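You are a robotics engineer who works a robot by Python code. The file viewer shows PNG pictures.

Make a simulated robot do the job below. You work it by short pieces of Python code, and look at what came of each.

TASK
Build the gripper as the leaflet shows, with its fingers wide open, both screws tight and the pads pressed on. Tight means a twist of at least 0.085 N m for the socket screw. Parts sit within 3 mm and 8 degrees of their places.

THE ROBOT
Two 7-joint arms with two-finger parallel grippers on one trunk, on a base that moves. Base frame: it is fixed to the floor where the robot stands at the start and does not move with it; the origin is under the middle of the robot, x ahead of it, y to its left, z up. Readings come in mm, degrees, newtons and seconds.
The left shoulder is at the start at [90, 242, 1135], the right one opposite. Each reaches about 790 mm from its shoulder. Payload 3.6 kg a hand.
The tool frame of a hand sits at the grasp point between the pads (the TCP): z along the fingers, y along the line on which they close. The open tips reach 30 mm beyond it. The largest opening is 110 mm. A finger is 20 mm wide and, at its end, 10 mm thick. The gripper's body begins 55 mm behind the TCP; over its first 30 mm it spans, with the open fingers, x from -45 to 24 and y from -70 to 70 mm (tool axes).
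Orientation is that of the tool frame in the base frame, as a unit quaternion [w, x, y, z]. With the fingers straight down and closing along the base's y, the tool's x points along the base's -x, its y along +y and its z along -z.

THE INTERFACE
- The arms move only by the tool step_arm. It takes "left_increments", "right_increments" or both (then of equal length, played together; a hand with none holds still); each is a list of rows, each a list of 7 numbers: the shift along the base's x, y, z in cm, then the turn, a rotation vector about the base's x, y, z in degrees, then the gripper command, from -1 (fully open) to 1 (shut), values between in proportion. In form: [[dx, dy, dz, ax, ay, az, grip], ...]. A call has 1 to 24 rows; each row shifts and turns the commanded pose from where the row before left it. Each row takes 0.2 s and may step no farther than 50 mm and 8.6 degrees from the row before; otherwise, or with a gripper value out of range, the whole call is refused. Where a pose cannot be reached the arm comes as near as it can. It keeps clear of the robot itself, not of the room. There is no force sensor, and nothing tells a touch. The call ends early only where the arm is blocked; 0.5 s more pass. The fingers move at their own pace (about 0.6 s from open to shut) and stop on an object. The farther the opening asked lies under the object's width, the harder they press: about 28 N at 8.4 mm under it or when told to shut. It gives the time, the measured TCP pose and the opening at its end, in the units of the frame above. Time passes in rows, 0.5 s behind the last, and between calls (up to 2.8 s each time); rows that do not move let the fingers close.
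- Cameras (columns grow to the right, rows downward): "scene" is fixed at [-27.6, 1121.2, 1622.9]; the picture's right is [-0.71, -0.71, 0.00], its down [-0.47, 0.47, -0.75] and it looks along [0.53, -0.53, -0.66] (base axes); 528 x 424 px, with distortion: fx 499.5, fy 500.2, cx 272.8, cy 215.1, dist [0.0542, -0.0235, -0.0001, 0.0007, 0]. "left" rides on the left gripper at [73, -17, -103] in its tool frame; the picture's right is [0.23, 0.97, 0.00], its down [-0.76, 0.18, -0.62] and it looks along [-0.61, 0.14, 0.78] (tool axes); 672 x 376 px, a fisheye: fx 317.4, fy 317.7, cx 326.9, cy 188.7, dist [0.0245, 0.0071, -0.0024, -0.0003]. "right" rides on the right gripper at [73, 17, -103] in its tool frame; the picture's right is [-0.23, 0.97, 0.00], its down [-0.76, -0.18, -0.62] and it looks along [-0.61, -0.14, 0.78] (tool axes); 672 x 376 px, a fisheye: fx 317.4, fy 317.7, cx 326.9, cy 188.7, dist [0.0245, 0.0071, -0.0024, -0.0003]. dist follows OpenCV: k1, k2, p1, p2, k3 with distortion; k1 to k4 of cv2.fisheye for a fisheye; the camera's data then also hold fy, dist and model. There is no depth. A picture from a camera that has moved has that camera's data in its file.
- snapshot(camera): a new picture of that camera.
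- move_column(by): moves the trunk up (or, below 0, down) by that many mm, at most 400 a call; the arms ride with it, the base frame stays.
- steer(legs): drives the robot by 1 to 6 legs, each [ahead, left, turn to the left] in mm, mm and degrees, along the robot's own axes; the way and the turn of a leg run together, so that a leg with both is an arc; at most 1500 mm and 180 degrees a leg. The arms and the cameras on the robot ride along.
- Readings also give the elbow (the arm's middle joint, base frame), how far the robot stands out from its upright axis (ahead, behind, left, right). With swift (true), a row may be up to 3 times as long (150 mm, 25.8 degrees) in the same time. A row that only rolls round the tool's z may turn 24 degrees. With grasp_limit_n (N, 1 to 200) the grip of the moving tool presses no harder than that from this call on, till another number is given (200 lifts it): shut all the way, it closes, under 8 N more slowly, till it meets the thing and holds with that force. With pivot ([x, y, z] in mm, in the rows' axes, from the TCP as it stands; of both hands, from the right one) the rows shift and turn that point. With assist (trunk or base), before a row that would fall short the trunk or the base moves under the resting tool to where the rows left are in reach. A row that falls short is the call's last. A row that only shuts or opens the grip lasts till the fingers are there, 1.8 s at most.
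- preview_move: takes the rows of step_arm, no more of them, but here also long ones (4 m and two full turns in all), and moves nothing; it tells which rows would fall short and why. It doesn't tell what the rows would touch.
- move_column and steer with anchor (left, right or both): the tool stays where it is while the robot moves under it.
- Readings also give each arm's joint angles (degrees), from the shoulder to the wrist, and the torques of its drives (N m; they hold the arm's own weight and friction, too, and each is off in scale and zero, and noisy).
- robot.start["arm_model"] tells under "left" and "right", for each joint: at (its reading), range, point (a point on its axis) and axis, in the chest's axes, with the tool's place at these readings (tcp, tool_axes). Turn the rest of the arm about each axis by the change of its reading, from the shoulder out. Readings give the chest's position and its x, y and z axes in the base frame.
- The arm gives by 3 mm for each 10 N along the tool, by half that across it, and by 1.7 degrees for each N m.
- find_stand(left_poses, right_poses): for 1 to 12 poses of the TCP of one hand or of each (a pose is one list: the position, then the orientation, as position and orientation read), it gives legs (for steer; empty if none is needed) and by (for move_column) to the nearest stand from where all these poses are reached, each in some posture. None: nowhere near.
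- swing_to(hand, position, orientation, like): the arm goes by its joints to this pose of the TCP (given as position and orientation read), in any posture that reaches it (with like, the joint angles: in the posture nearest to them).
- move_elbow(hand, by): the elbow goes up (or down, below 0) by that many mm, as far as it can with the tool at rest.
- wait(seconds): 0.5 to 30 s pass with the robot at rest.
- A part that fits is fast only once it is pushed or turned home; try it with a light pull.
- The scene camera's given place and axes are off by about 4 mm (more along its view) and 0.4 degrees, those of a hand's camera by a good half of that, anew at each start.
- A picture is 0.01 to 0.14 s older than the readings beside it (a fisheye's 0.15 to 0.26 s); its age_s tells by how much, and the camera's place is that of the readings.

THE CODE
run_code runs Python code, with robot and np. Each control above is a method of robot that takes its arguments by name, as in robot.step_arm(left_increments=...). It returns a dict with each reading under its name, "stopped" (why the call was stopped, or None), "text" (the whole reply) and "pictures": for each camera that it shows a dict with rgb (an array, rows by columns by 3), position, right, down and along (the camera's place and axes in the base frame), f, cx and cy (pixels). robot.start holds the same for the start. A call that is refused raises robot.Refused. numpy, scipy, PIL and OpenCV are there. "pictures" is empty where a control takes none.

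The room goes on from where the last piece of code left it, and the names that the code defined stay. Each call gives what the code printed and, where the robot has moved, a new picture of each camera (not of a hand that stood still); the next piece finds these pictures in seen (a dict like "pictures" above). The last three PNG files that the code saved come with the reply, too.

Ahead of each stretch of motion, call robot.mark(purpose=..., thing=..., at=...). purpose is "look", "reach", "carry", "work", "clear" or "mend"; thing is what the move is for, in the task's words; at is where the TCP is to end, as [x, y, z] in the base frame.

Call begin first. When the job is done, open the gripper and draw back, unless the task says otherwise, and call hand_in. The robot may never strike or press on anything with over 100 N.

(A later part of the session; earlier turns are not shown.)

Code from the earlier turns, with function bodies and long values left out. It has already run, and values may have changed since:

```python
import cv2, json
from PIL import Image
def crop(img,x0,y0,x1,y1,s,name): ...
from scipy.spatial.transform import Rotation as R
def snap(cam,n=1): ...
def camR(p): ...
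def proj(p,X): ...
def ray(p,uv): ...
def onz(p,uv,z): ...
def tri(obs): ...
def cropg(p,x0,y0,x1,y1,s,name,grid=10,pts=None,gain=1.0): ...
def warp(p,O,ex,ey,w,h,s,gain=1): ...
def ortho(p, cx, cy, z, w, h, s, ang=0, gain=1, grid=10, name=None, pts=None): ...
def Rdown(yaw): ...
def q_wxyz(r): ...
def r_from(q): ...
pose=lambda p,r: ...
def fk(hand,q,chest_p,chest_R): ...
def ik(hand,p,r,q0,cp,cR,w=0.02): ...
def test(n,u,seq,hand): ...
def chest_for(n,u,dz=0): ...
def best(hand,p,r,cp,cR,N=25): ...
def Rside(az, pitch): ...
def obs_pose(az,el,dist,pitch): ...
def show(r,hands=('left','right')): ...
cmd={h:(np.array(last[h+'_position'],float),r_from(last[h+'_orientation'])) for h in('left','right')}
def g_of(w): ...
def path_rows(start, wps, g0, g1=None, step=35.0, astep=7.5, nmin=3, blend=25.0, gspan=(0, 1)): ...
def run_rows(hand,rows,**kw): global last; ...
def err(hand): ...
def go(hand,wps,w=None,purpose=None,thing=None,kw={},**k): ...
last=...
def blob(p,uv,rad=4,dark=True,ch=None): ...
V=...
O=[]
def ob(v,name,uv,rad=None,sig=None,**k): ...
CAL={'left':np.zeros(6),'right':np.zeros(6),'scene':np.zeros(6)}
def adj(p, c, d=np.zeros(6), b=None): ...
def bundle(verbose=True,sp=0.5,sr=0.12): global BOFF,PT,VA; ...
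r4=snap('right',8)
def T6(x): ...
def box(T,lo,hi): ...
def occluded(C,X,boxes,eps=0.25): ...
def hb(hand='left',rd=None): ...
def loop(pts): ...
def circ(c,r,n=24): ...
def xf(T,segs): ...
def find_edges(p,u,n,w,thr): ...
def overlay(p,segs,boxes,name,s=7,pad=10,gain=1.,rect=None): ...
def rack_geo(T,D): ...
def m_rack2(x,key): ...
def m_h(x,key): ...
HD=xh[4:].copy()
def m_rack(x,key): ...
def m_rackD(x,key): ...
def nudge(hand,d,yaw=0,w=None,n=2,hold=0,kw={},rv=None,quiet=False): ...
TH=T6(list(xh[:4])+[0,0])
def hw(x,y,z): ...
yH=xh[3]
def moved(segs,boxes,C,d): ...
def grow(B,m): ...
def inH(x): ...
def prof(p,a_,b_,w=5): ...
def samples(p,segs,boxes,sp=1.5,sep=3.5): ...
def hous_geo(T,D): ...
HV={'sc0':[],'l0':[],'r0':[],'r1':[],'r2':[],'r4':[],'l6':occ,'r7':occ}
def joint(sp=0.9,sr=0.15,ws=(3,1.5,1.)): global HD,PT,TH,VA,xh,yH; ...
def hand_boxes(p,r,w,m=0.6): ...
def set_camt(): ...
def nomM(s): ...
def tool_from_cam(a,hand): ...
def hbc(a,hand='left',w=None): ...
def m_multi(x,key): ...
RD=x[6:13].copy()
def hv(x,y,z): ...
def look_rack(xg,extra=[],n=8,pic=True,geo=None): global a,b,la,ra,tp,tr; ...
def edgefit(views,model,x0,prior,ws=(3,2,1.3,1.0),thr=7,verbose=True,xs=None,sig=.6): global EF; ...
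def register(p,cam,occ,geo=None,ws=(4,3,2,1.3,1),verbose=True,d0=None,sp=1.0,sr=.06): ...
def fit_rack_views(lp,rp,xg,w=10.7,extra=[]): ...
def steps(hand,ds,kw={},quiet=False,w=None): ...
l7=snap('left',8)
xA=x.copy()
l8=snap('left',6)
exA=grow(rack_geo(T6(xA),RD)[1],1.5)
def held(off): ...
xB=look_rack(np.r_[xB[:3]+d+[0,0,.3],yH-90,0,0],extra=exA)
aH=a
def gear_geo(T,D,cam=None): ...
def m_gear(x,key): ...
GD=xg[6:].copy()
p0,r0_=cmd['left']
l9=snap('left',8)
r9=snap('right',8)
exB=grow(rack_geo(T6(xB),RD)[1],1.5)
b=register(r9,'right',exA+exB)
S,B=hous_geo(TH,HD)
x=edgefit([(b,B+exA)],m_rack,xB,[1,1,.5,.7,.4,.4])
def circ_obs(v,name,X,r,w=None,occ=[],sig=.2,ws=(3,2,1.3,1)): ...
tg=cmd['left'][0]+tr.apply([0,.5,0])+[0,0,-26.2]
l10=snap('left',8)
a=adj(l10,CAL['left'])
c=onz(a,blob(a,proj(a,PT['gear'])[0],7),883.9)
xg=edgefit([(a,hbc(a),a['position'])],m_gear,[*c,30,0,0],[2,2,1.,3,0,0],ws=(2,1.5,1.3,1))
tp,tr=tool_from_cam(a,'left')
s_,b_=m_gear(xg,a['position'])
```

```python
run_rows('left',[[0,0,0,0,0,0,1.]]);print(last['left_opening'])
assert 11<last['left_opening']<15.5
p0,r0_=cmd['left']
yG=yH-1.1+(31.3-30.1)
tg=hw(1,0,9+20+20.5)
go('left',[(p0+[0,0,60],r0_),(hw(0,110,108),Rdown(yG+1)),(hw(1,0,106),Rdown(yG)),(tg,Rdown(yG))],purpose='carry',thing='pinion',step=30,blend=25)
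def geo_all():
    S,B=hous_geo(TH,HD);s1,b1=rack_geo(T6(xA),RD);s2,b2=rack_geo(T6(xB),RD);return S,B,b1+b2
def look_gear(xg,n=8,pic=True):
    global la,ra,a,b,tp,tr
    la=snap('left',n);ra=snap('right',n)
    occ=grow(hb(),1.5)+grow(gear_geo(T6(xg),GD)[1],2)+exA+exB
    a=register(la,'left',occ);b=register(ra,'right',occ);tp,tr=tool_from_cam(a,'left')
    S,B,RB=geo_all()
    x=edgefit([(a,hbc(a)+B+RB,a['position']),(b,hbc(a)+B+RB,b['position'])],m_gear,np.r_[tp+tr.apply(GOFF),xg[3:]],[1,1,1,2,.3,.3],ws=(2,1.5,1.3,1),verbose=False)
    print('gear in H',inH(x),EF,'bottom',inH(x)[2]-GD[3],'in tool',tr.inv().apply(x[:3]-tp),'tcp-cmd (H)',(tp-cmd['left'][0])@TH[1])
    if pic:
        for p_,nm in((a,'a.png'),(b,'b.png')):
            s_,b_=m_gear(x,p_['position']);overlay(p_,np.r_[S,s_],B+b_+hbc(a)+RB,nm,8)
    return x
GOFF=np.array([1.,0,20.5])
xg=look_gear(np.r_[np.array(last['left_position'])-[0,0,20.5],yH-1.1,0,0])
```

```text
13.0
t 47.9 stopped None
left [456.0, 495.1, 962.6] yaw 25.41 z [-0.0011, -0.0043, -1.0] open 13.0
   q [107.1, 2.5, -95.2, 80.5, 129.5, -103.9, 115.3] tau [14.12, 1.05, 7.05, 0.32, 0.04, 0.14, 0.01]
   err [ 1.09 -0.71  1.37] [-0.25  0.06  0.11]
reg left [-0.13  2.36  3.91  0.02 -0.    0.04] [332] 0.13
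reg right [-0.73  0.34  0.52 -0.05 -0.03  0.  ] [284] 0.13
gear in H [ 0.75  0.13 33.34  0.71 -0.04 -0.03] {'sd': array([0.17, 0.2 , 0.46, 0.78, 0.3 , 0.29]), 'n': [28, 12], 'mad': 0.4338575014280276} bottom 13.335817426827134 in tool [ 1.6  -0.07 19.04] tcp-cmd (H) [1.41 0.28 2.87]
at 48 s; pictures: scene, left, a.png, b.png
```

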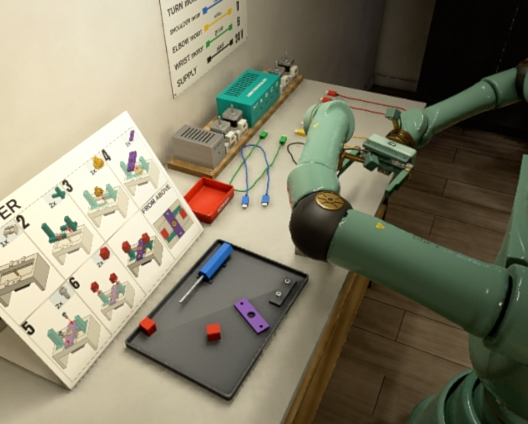

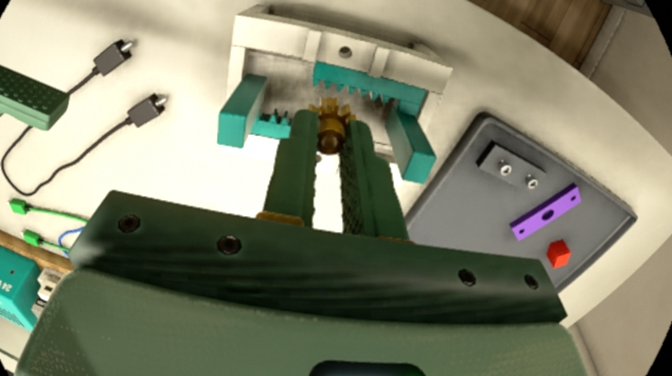

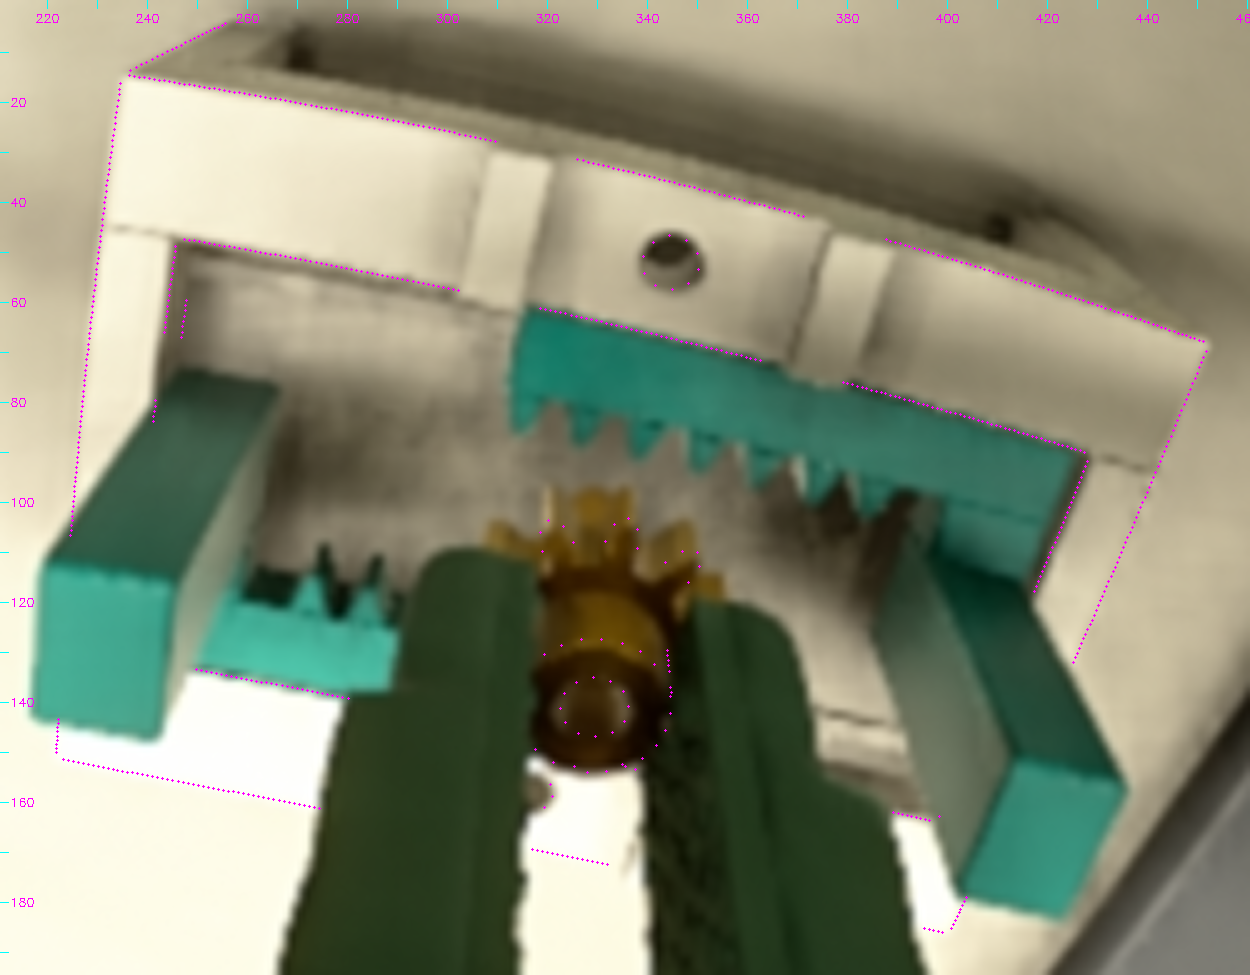

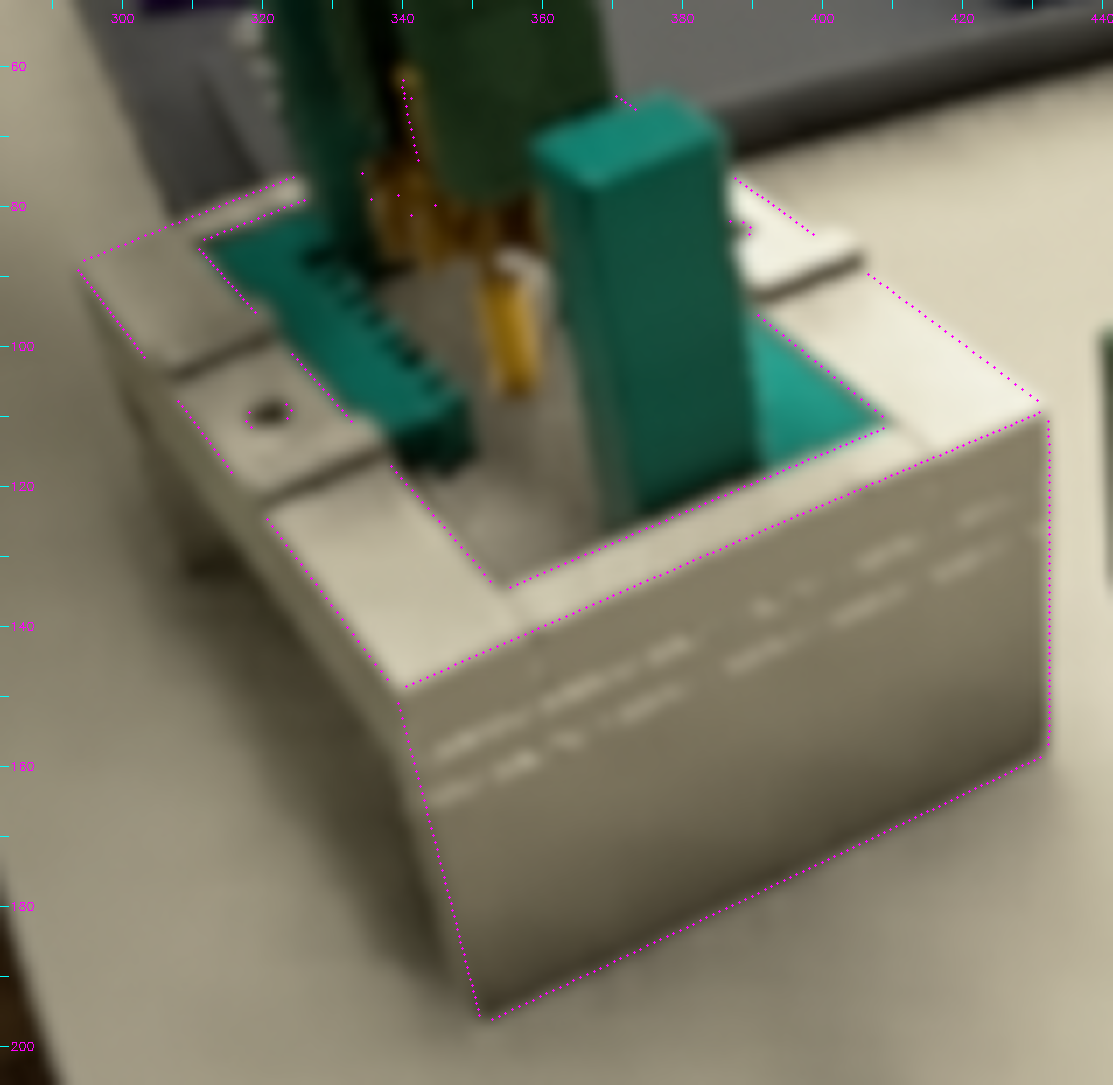

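```python
_gg=gear_geo
def gear_geo(T,D,cam=None):
    S,B=_gg(T,D,cam);rh,rb,hh,H,rt,rr,wt,wr=D;E=[]
    for k in range(12):
        Q=R.from_euler('z',30*k,degrees=True).as_matrix()
        for s in(1,-1):
            E.append((Q@[rr+1.5,s*(wr-(wr-wt)*1.5/(rt-rr)),-H],Q@[rt,s*wt,-H]))
            E.append((Q@[rt,s*wt,-hh],Q@[rt,s*wt,-H]))
        E.append((Q@[rt,-wt,-H],Q@[rt,wt,-H]))
    return np.r_[S,xf(T,E)],B
S,B,RB=geo_all()
def dots(p,segs,boxes,name,rect,s,gain=1.,gam=1.):
    I,Tt,u,n=samples(p,segs,boxes,.7,sep=0);x0,y0,x1,y1=rect
    q=dict(p);q['f32']=255*(p['f32']/255)**gam
    c=cropg(q,x0,y0,x1,y1,s,name,gain=gain)
    for a_,b_ in u: cv2.circle(c,(int(round((a_-x0+.5)*s-.5)),int(round((b_-y0+.5)*s-.5))),1,(255,0,255),-1)
    Image.fromarray(c).save(name)
s_,b_=m_gear(xg,b['position']);dots(b,s_,b_+hbc(a)+RB,'b.png',(320,45,380,115),15,gam=.6)
s_,b_=m_gear(xg,a['position']);dots(a,s_,b_+hbc(a)+RB,'a.png',(295,80,365,160),14,gam=.6)
a10=adj(l10,CAL['left'])
x=edgefit([(a10,hbc(a10,w=24.5),a10['position']),(VA['l9'],hbc(VA['l9'],w=33),VA['l9']['position'])][:1],m_gear,[372.55,827.89,885.12,30.12,0,0,*GD],[2,2,2,2,0,0,0,0,0,1,0,0,0,0],ws=(1.5,1.3,1),thr=5)
tp_,tr_=tool_from_cam(a10,'left');print(tr_.inv().apply(x[:3]-tp_))
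for n_,uv in(('cov1',(186,22)),('cov2',(114,108.5))): print(proj(a10,PT[n_]),blob(l10,uv,7))
```

```text
n [134] mad px 0.28 
 x [372.06 827.34 886.49  29.98   0.     0.     6.94   3.12  10.96  20.39  14.     9.5    0.85   1.93] 
 sd [0.21 0.24 0.58 0.3  0.   0.   0.   0.   0.   0.34 0.   0.   0.   0.  ]
[ 1.79 -0.64 18.96]
[[190.46  24.13]] (185.5625918443033, 21.594852571857405)
[[118.53 109.54]] (113.57620677431669, 108.32514158948965)
at 48 s; pictures: b.png, a.png
```

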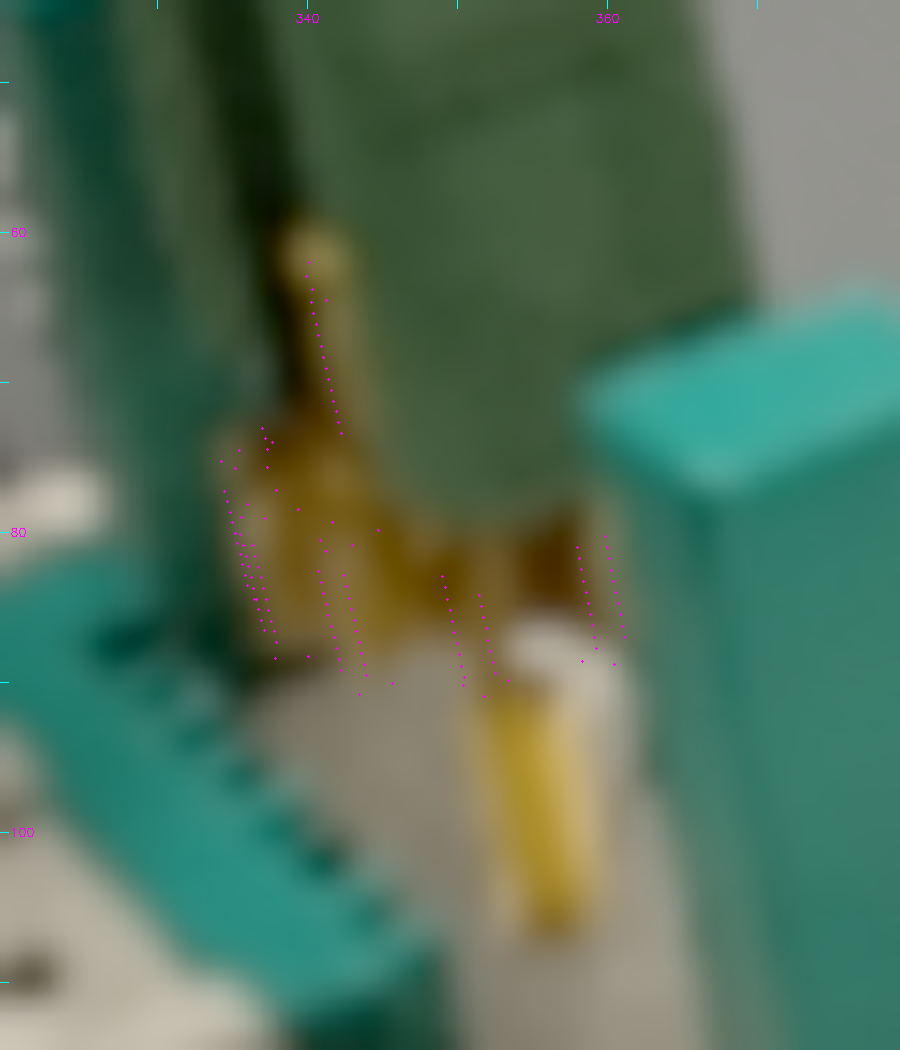

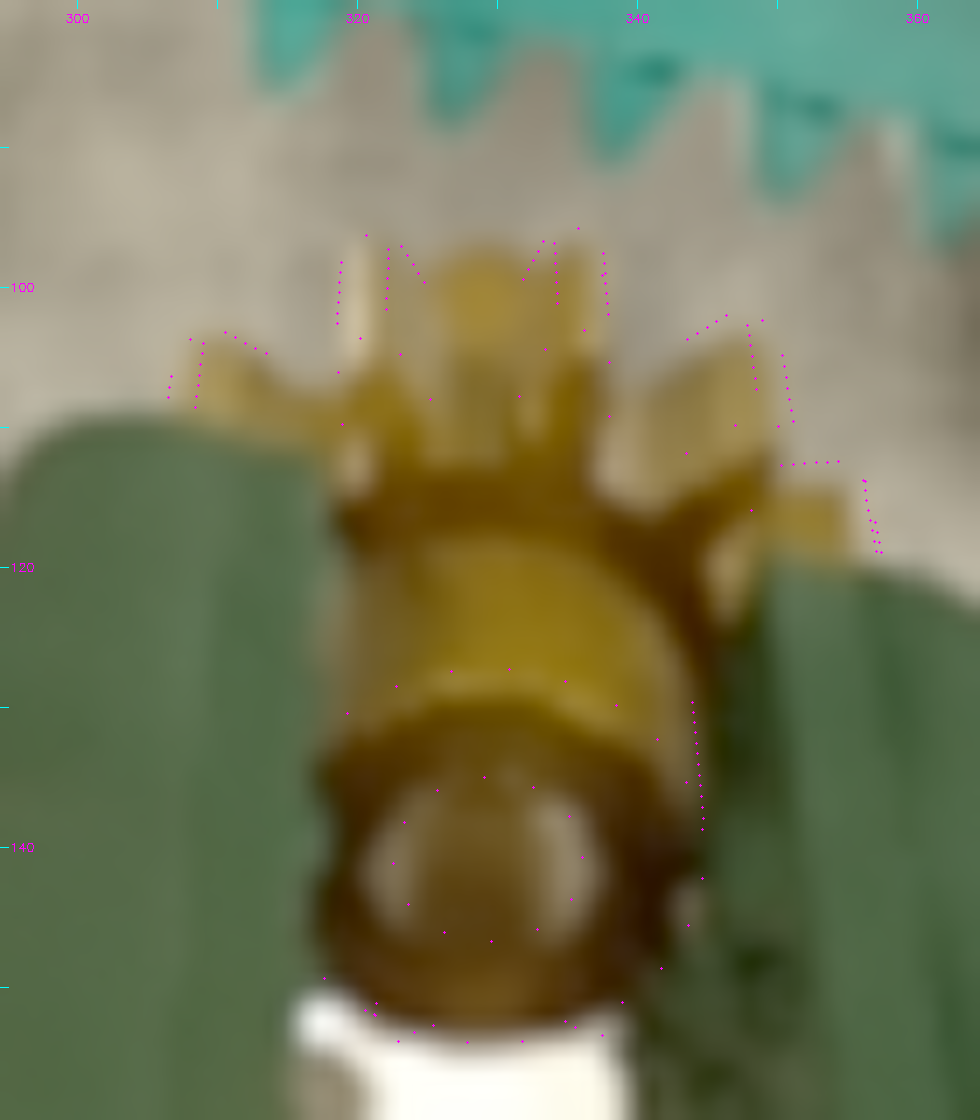

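```python
CD=np.array([40,13,7,32,3,7.5])
def cov_geo(T,D):
    lx,ly,h,hx,hr,cr=D
    c=[(lx,ly),(-lx,ly),(-lx,-ly),(lx,-ly)]
    S=loop([(*q,0) for q in c])+loop([(*q,-h) for q in c])+[((*q,0),(*q,-h)) for q in c]+circ((hx,0,0),hr,12)+circ((-hx,0,0),hr,12)+circ((0,0,0),cr,24)
    return xf(T,S),[box(T,(-lx,-ly,-h),(lx,ly,0))]
def m_cov(x,key): return cov_geo(T6(x),x[6:] if len(x)>6 else CD)
c=(PT['cov1']+PT['cov2'])/2;dv=PT['cov2']-PT['cov1']
xc=edgefit([(VA[v],hbc(VA[v],w=w_) if w_ else []) for v,w_ in(('l9',33),('l2',110),('l5',10.7),('l6',10.7),('lB',10.8),('sc0',0))],m_cov,[*c,np.degrees(np.arctan2(dv[1],dv[0])),0,0,*CD],[.5,.5,.5,1,0,0,2,2,2,.5,1,1])
CD=xc[6:].copy();xc=xc[:6]
s_,b_=m_cov(xc,None);overlay(VA['l9'],s_,b_,'a.png',8)
gS,gB=gear_geo(T6([*PT['gear'],30.1,0,0]),GD,a10['position'])
a10=register(l10,'left',hbc(a10,w=24.5),geo=(s_,b_),ws=(6,5,4,3,2,1.3,1),sp=2)
x=edgefit([(a10,hbc(a10,w=24.5),a10['position'])],m_gear,[*PT['gear'],30.12,0,0],[1,1,.3,2,0,0],ws=(1.5,1.3,1),thr=5)
tp_,tr_=tool_from_cam(a10,'left');print(tr_.inv().apply(x[:3]-tp_),tp_)
s_,b_=m_gear(x,a10['position']);dots(a10,s_,b_+hbc(a10,w=24.5),'b.png',(295,80,365,160),14,gam=.6)
```

```text
n [187, 100, 286, 165, 227, 51] mad px 0.13 
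 x [408.78 742.58 870.81  -8.95   0.     0.    40.16  13.14   7.03  32.16   3.08   7.36] 
 sd [0.03 0.04 0.04 0.06 0.   0.   0.04 0.04 0.08 0.08 0.06 0.06]
reg left [ 0.28  2.07 -2.09  0.01  0.02  0.06] [207] 0.13
n [134] mad px 0.36 
 x [372.31 829.57 884.05  30.23   0.     0.  ] 
 sd [0.11 0.12 0.27 0.3  0.   0.  ]
[ 1.68 -0.58 19.31] [373.48 830.97 903.35]
at 48 s; pictures: a.png, b.png
```

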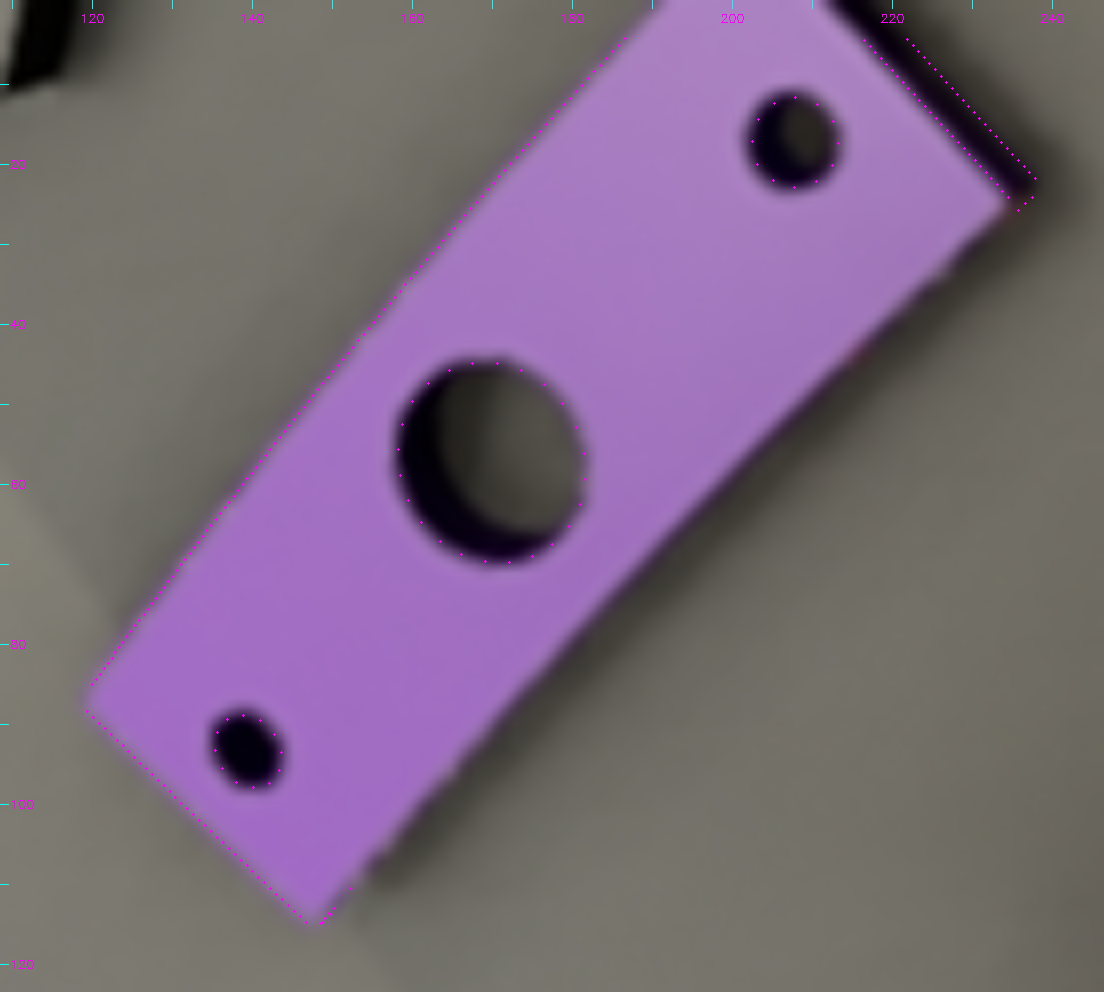

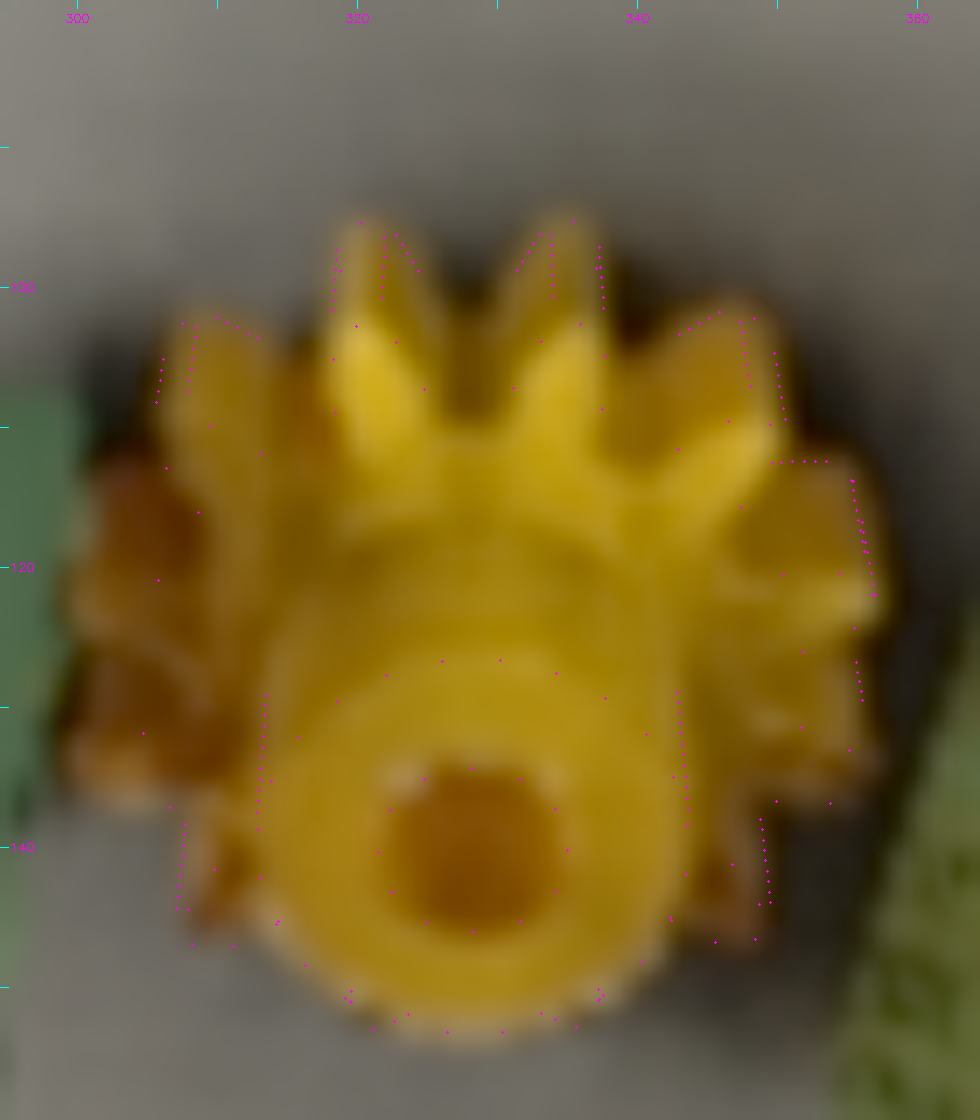

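```python
GOFF=np.array([1.65,-.25,19.25])
def look_tool(extra,n=8,off=None):
    global la,ra,a,b,tp,tr
    la=snap('left',n);ra=snap('right',n)
    occ=grow(hb(),2)+extra
    a=register(la,'left',occ,ws=(6,4,3,2,1.3,1),sp=1.5);b=register(ra,'right',occ);tp,tr=tool_from_cam(a,'left')
    M=tr.as_matrix()
    print('tool yaw-H %.2f'%(np.degrees(np.arctan2(-M[1,0],-M[0,0]))-yH),'tcp-cmd (H)',(tp-cmd['left'][0])@TH[1], 'held',None if off is None else held(off))
def gear_occ(): return grow(gear_geo(T6([*(np.array(last['left_position'])-[0,0,19.3]),yH,0,0]),GD)[1],3)+exA+exB
def show_gear():
    x=np.r_[tp+tr.apply(GOFF),yH-0.3,0,0]
    s_,b_=m_gear(x,b['position']);dots(b,s_,b_+hbc(a)+RB,'b.png',(320,55,380,125),13,gam=.7)
    s_,b_=m_gear(x,a['position']);dots(a,s_,b_+hbc(a)+RB,'a.png',(285,70,375,160),11,gam=.7)
d=steps('left',[[*hv(-.5,.05,-3.5),-.5],hv(-.2,0,-3.6)])
look_tool(gear_occ(),off=GOFF);show_gear()
```

```text
t 48.7 stopped None
left [456.0, 495.4, 955.4] yaw 24.96 z [-0.003, -0.0048, -1.0] open 13.0
   q [106.3, 2.5, -95.4, 80.8, 128.6, -103.4, 114.9] tau [14.49, 0.28, 7.37, 0.02, 0.14, 0.02, -0.02]
   err [ 1.75 -0.16  1.27] [-0.27  0.17  0.16]
reg left [-0.04  0.53  2.42 -0.01 -0.01  0.01] [321] 0.13
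reg right [-1.17  0.14  1.13 -0.05 -0.04  0.01] [285] 0.13
tool yaw-H -0.34 tcp-cmd (H) [0.51 0.18 2.01] held [-0.94 -0.06 25.17]
at 49 s; pictures: scene, left, b.png, a.png
```

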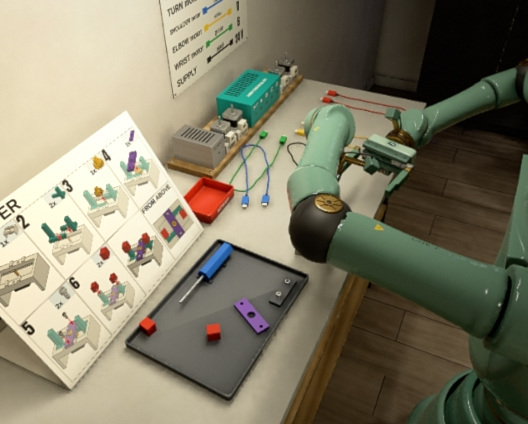

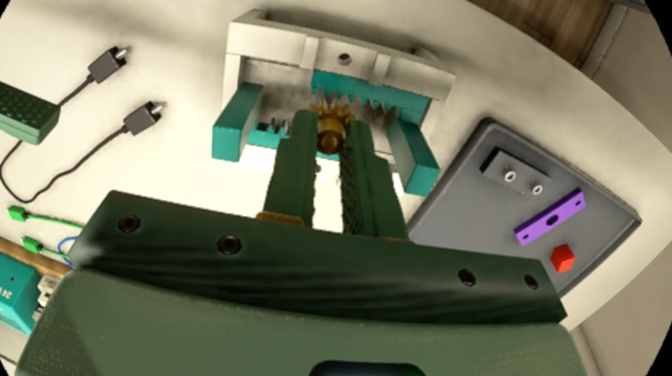

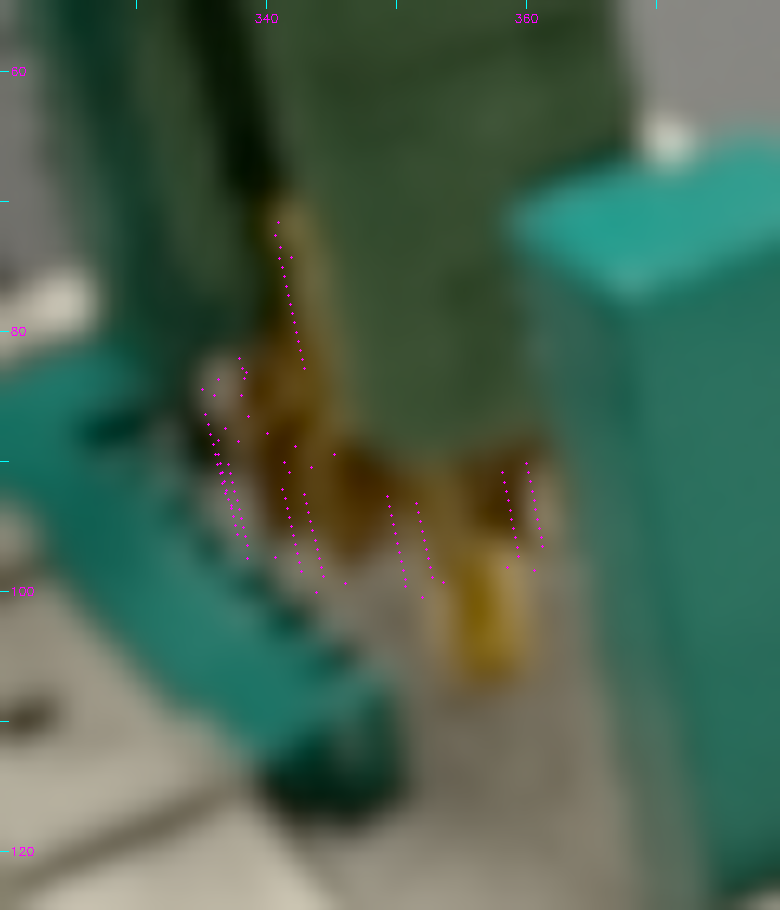

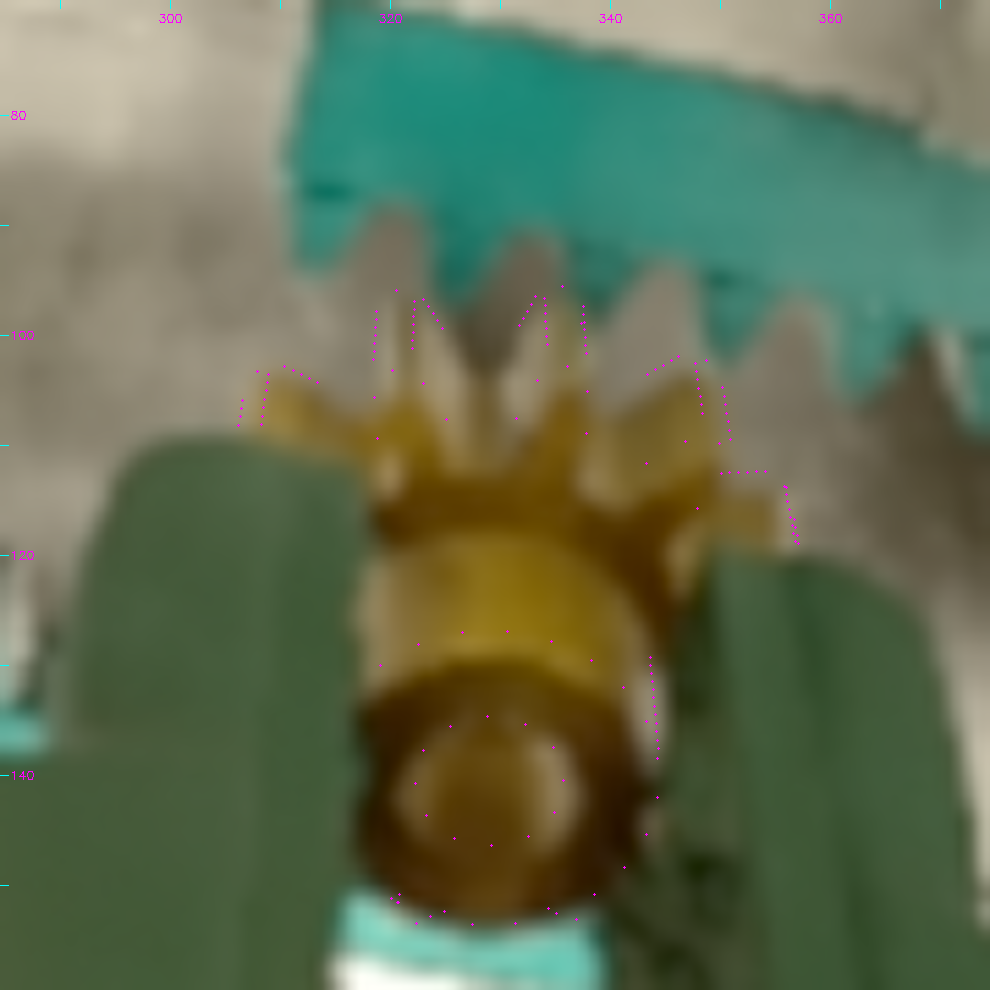

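```python
tp6,tr6=tool_from_cam(VA['l6'],'left')
def finger_segs(p,r,w,F):
    # F: x of inner(+x) edge, x of outer(-x) edge low, thickness low, x of outer edge high, thickness high, tip z
    S=[((F[0],-w/2,-20),(F[0],-w/2,26)),((F[1],-w/2-F[2],16),(F[1],-w/2-F[2],25)),((F[3],-w/2-F[4],-20),(F[3],-w/2-F[4],8)),((-6,-w/2-6,F[5]),(6,-w/2-6,F[5]))]
    return xf((p,r.as_matrix()),S)
F0=np.array([10,-10,9,-10.5,14,30.])
Fc=edgefit([(VA['r7'],[])],lambda x,k:(finger_segs(tp6,tr6,10.7,x),[]),F0,[2,2,0,2,0,2],ws=(3,2,1.3,1),thr=3)
dots(VA['r7'],finger_segs(tp6,tr6,10.7,Fc),[],'a.png',(330,5,410,100),10,gam=.6)
x=edgefit([(b,RB)],lambda x,k:(finger_segs(tp+hv(*x),tr,13,Fc),[]),[0,0,0],[1,.2,1],ws=(3,2,1.3,1),thr=3)
dots(b,finger_segs(tp+hv(*x),tr,13,Fc),RB,'b.png',(315,10,395,105),10,gam=.6)
```

```text
n [78] mad px 0.13 
 x [  9.62 -10.53   9.   -10.73  14.    31.4 ] 
 sd [0.08 0.22 0.   0.11 0.   0.34]
n [51] mad px 0.13 
 x [-0.08  0.01  0.26] 
 sd [0.12 0.2  0.59]
at 49 s; pictures: a.png, b.png
```

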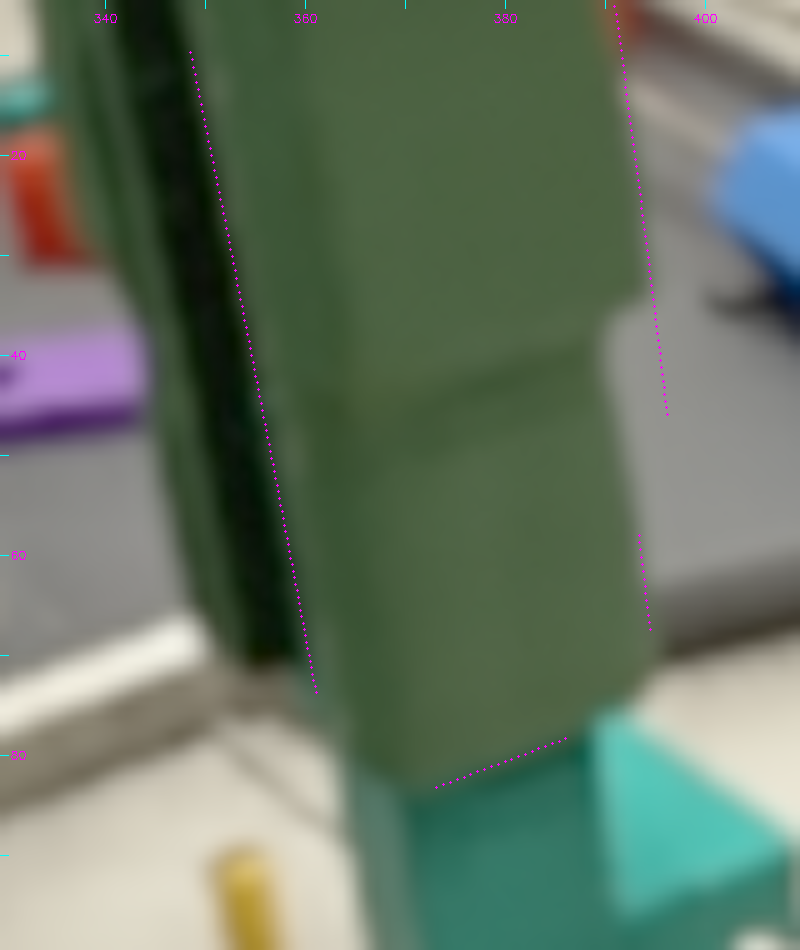

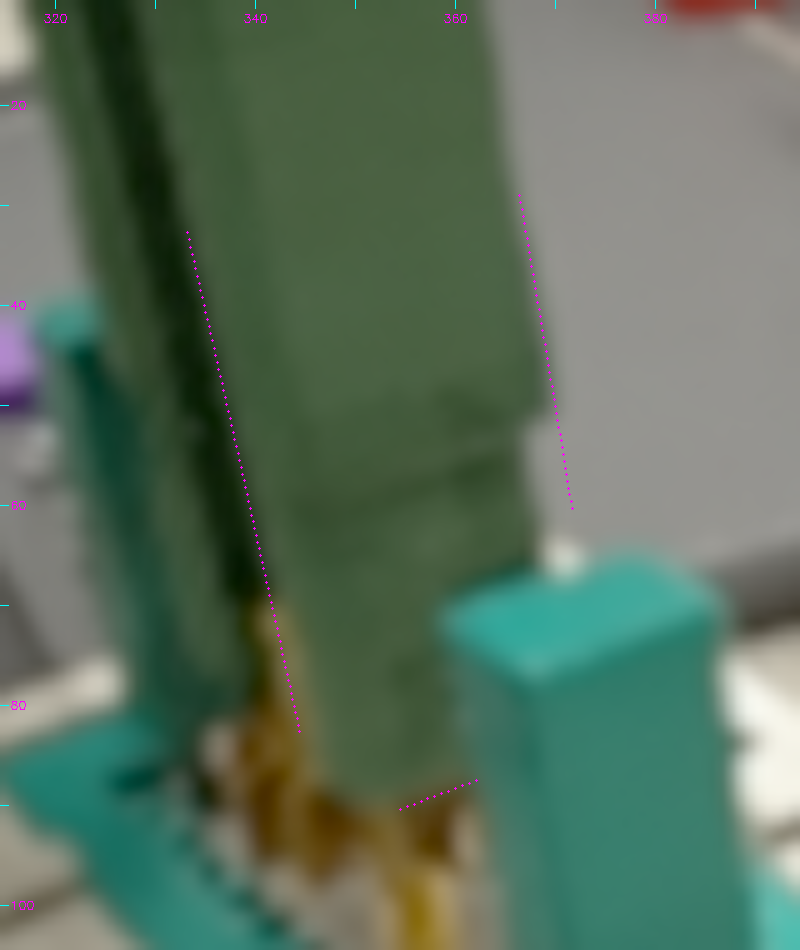

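```python
def fcheck(w,occ=[]):
    x=edgefit([(b,RB+occ)],lambda x,k:(finger_segs(tp+hv(*x),tr,w,Fc),[]),[0,0,0],[1,.2,1],ws=(3,2,1.3,1),thr=3,verbose=False);print('right-cam corr',x,EF['sd'],EF['n']);return x
d=steps('left',[hv(.9,0,0)])
look_tool(gear_occ(),off=GOFF);fcheck(13);
```

```text
t 49.1 stopped None
left [455.0, 496.1, 952.7] yaw 24.96 z [-0.003, -0.0048, -1.0] open 13.0
   q [106.2, 2.5, -95.4, 80.5, 128.5, -103.4, 114.6] tau [14.34, 1.3, 7.26, -0.12, 0.03, 0.05, -0.07]
   err [-0.07  0.16 -1.43] [-0.27  0.17  0.16]
reg left [-0.49 -0.27  0.37 -0.01 -0.    0.04] [318] 0.13
reg right [-1.07  0.5   0.75 -0.04 -0.03  0.  ] [285] 0.14
tool yaw-H -0.36 tcp-cmd (H) [-0.13 -0.14  0.31] held [-0.66 -0.39 23.47]
right-cam corr [-0.37  0.   -0.46] [0.13 0.2  0.48] [53]
at 49 s; pictures: scene
```

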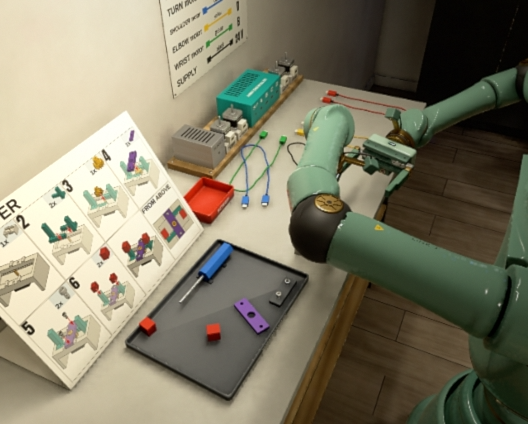

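```python
d=steps('left',[hv(.4,.1,-1),hv(.2,.1,-1.8)])
look_tool(gear_occ(),off=GOFF);fcheck(13);show_gear()
```

```text
t 49.8 stopped None
left [458.0, 495.9, 952.0] yaw 24.96 z [-0.003, -0.0048, -1.0] open 13.0
   q [105.9, 2.4, -95.5, 80.4, 128.1, -103.2, 114.5] tau [14.36, 0.51, 7.14, 0.3, 0.0, 0.08, -0.04]
   err [ 2.48 -0.48  0.67] [-0.27  0.17  0.16]
reg left [-2.65  0.04  2.04 -0.02  0.03  0.04] [319] 0.13
reg right [-2.    0.22  0.76 -0.05 -0.03  0.02] [288] 0.13
tool yaw-H -0.31 tcp-cmd (H) [-0.65 -0.02  1.68] held [-0.54 -0.08 22.04]
right-cam corr [-0.28  0.   -0.29] [0.12 0.2  0.47] [50]
at 50 s; pictures: scene, b.png, a.png
```

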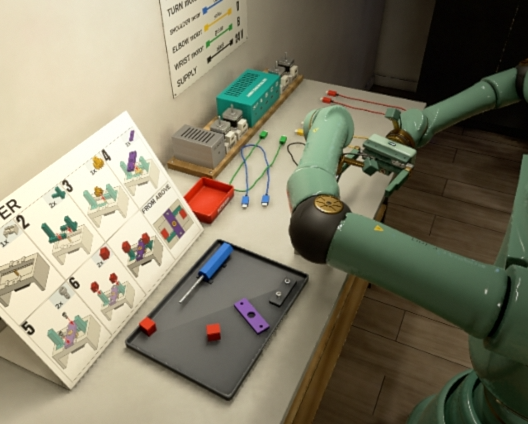

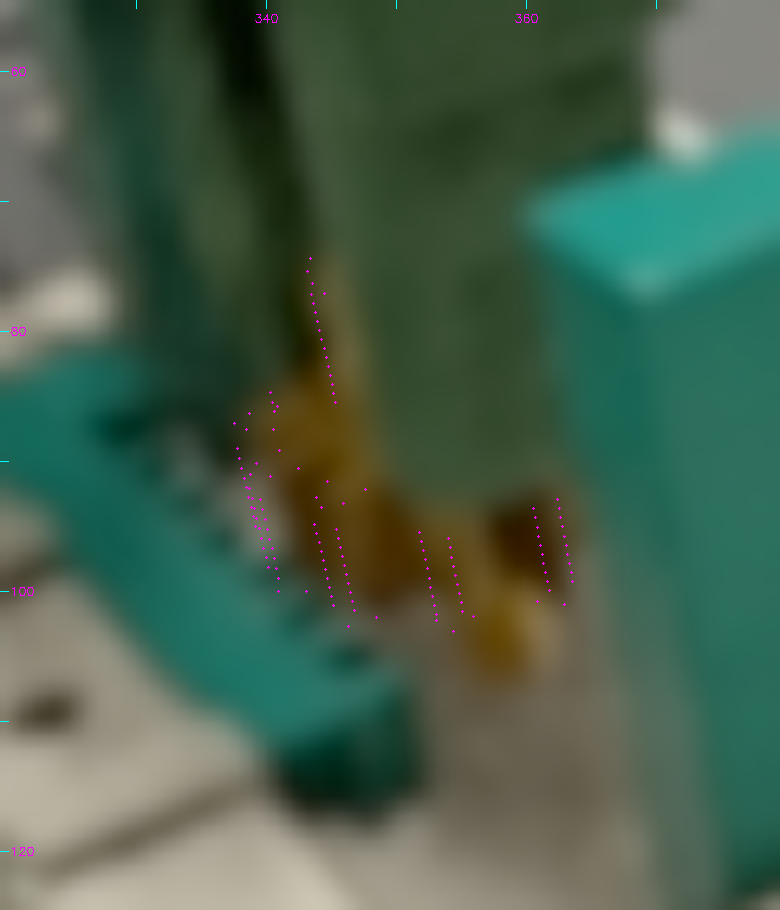

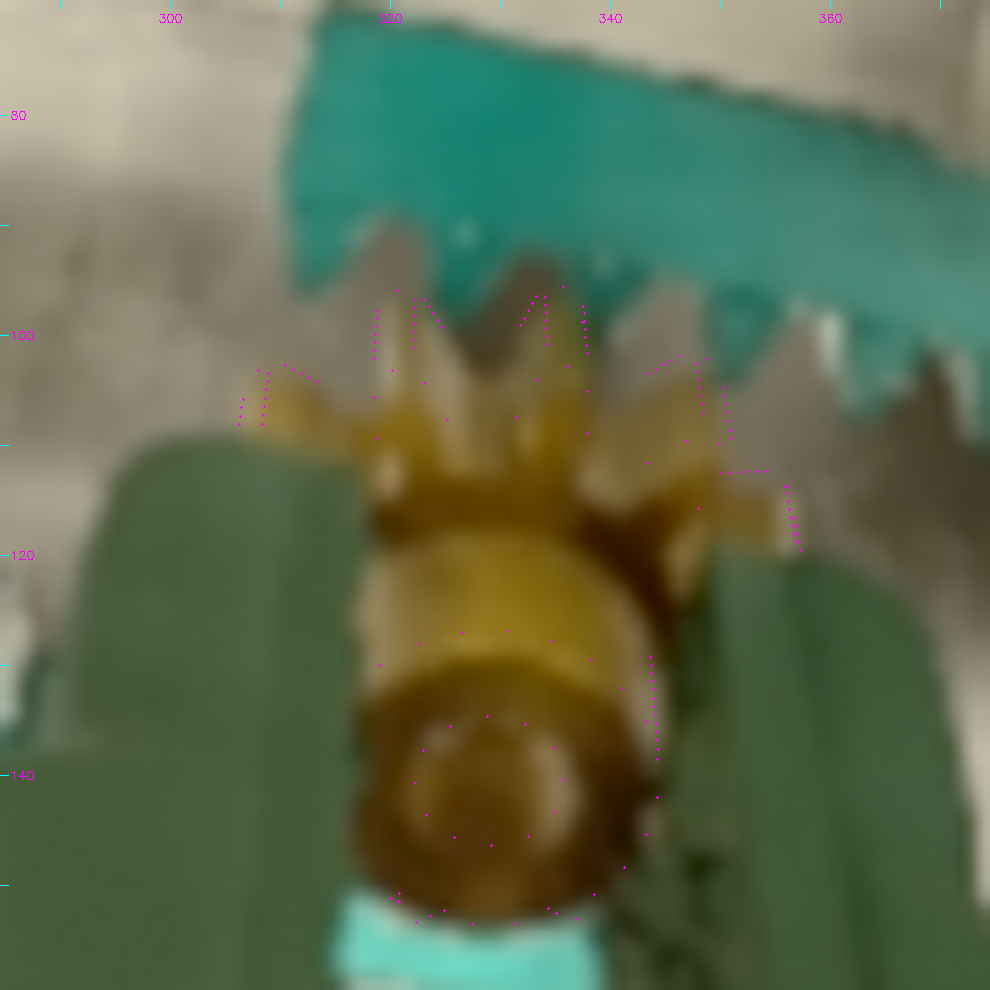

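```python
def shift(p,q,rect):
    x0,y0,x1,y1=rect
    A=cv2.GaussianBlur(p['f32'].mean(2),(0,0),.7).astype(np.float32);Bq=cv2.GaussianBlur(q['f32'].mean(2),(0,0),.7).astype(np.float32)
    W=np.float32([[1,0,x0],[0,1,y0]])
    cc,W=cv2.findTransformECC(np.ascontiguousarray(A[y0:y1,x0:x1]),Bq,W,cv2.MOTION_TRANSLATION,(3,100,1e-6),None,1)
    return np.round([W[0,2]-x0,W[1,2]-y0,cc],2)
def moved_chk(ref,now):
    print('scrap',shift(ref,now,(510,25,625,100)),'plugs',shift(ref,now,(520,85,580,140)),'driver',shift(ref,now,(405,10,470,60)),'housing near',shift(ref,now,(335,160,440,200)),'corner',shift(ref,now,(418,100,438,165)))
moved_chk(r4,r9);moved_chk(r9,ra)
```

```text
scrap [0.04 0.13 1.  ] plugs [0.14 0.22 1.  ] driver [0.53 0.14 0.97] housing near [0.68 0.05 1.  ] corner [ 0.48 -0.16  0.98]
scrap [-0.11 -0.04  1.  ] plugs [-0.1  -0.09  1.  ] driver [-0.08  0.1   1.  ] housing near [ 1.45 -0.57  0.98] corner [ 1.34 -0.45  1.  ]
at 50 s; pictures: none, as the robot has not moved
```

```python
hA,hB=inH(xA),inH(xB)
def fromH(h): return np.r_[hw(*h[:3]),h[3]+yH,h[4:6]]
RCAM=VA['r4']
def rcam(p):
    # right camera stands still; follow its small sway by the far background
    s=(shift(r4,p,(510,25,625,100))[:2]+shift(r4,p,(520,85,580,140))[:2])/2
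    q=dict(p);q.update({k:RCAM[k] for k in('position','right','down','along')});q['cx']=p['cx']+s[0];q['cy']=p['cy']+s[1];return q
def update_housing(p,occ):
    global TH,yH,xA,xB,exA,exB,S,B,RB
    q=rcam(p);x0=np.r_[TH[0],yH]
    x=edgefit([(q,occ)],lambda x,k:hous_geo(T6([*x,0,0]),HD),x0,[2,2,0,1],ws=(4,3,2,1.3,1),thr=6,verbose=False)
    print('housing',x,'moved (H)',(x[:3]-TH[0])@TH[1],x[3]-yH,EF['mad'])
    TH=T6([*x,0,0]);yH=x[3];xA,xB=fromH(hA),fromH(hB);exA,exB=[grow(rack_geo(T6(z),RD)[1],1.5) for z in(xA,xB)];S,B,RB=geo_all()
update_housing(ra,grow(hb(),2)+gear_occ())
look_tool(gear_occ(),off=GOFF);fcheck(13)
x=np.r_[tp+tr.apply(GOFF),yH-0.31-1.3+0.1,0,0]
s_,b_=_gg(T6(x),GD)
o=ortho(a,*TH[0][:2],TH[0][2]-0.5,50,50,20,ang=yH,grid=2)
for sg in s_:
    q=(sg-TH[0])@TH[1];cv2.line(o,*[(int((25-t[1])*20),int((25-t[0])*20)) for t in q],(255,0,255),1)
Image.fromarray(o).save('a.png')
s_,b_=m_gear(x,a['position']);dots(a,s_,b_+hbc(a)+RB,'b.png',(300,80,360,130),18,gam=.7)
```

```text
housing [455.64 495.54 911.73  25.29] moved (H) [ 1.55 -0.56  0.  ] 0.09917947442171027 0.2393798955397246
reg left [-1.01  0.1   2.09 -0.02  0.01  0.1 ] [321] 0.14
reg right [-0.41  0.4   0.74 -0.05 -0.05  0.01] [287] 0.13
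tool yaw-H -0.35 tcp-cmd (H) [ 0.88 -0.61  1.75] held [-0.56 -0.1  22.11]
right-cam corr [-0.27  0.01 -0.37] [0.12 0.2  0.46] [50]
at 50 s; pictures: a.png, b.png
```

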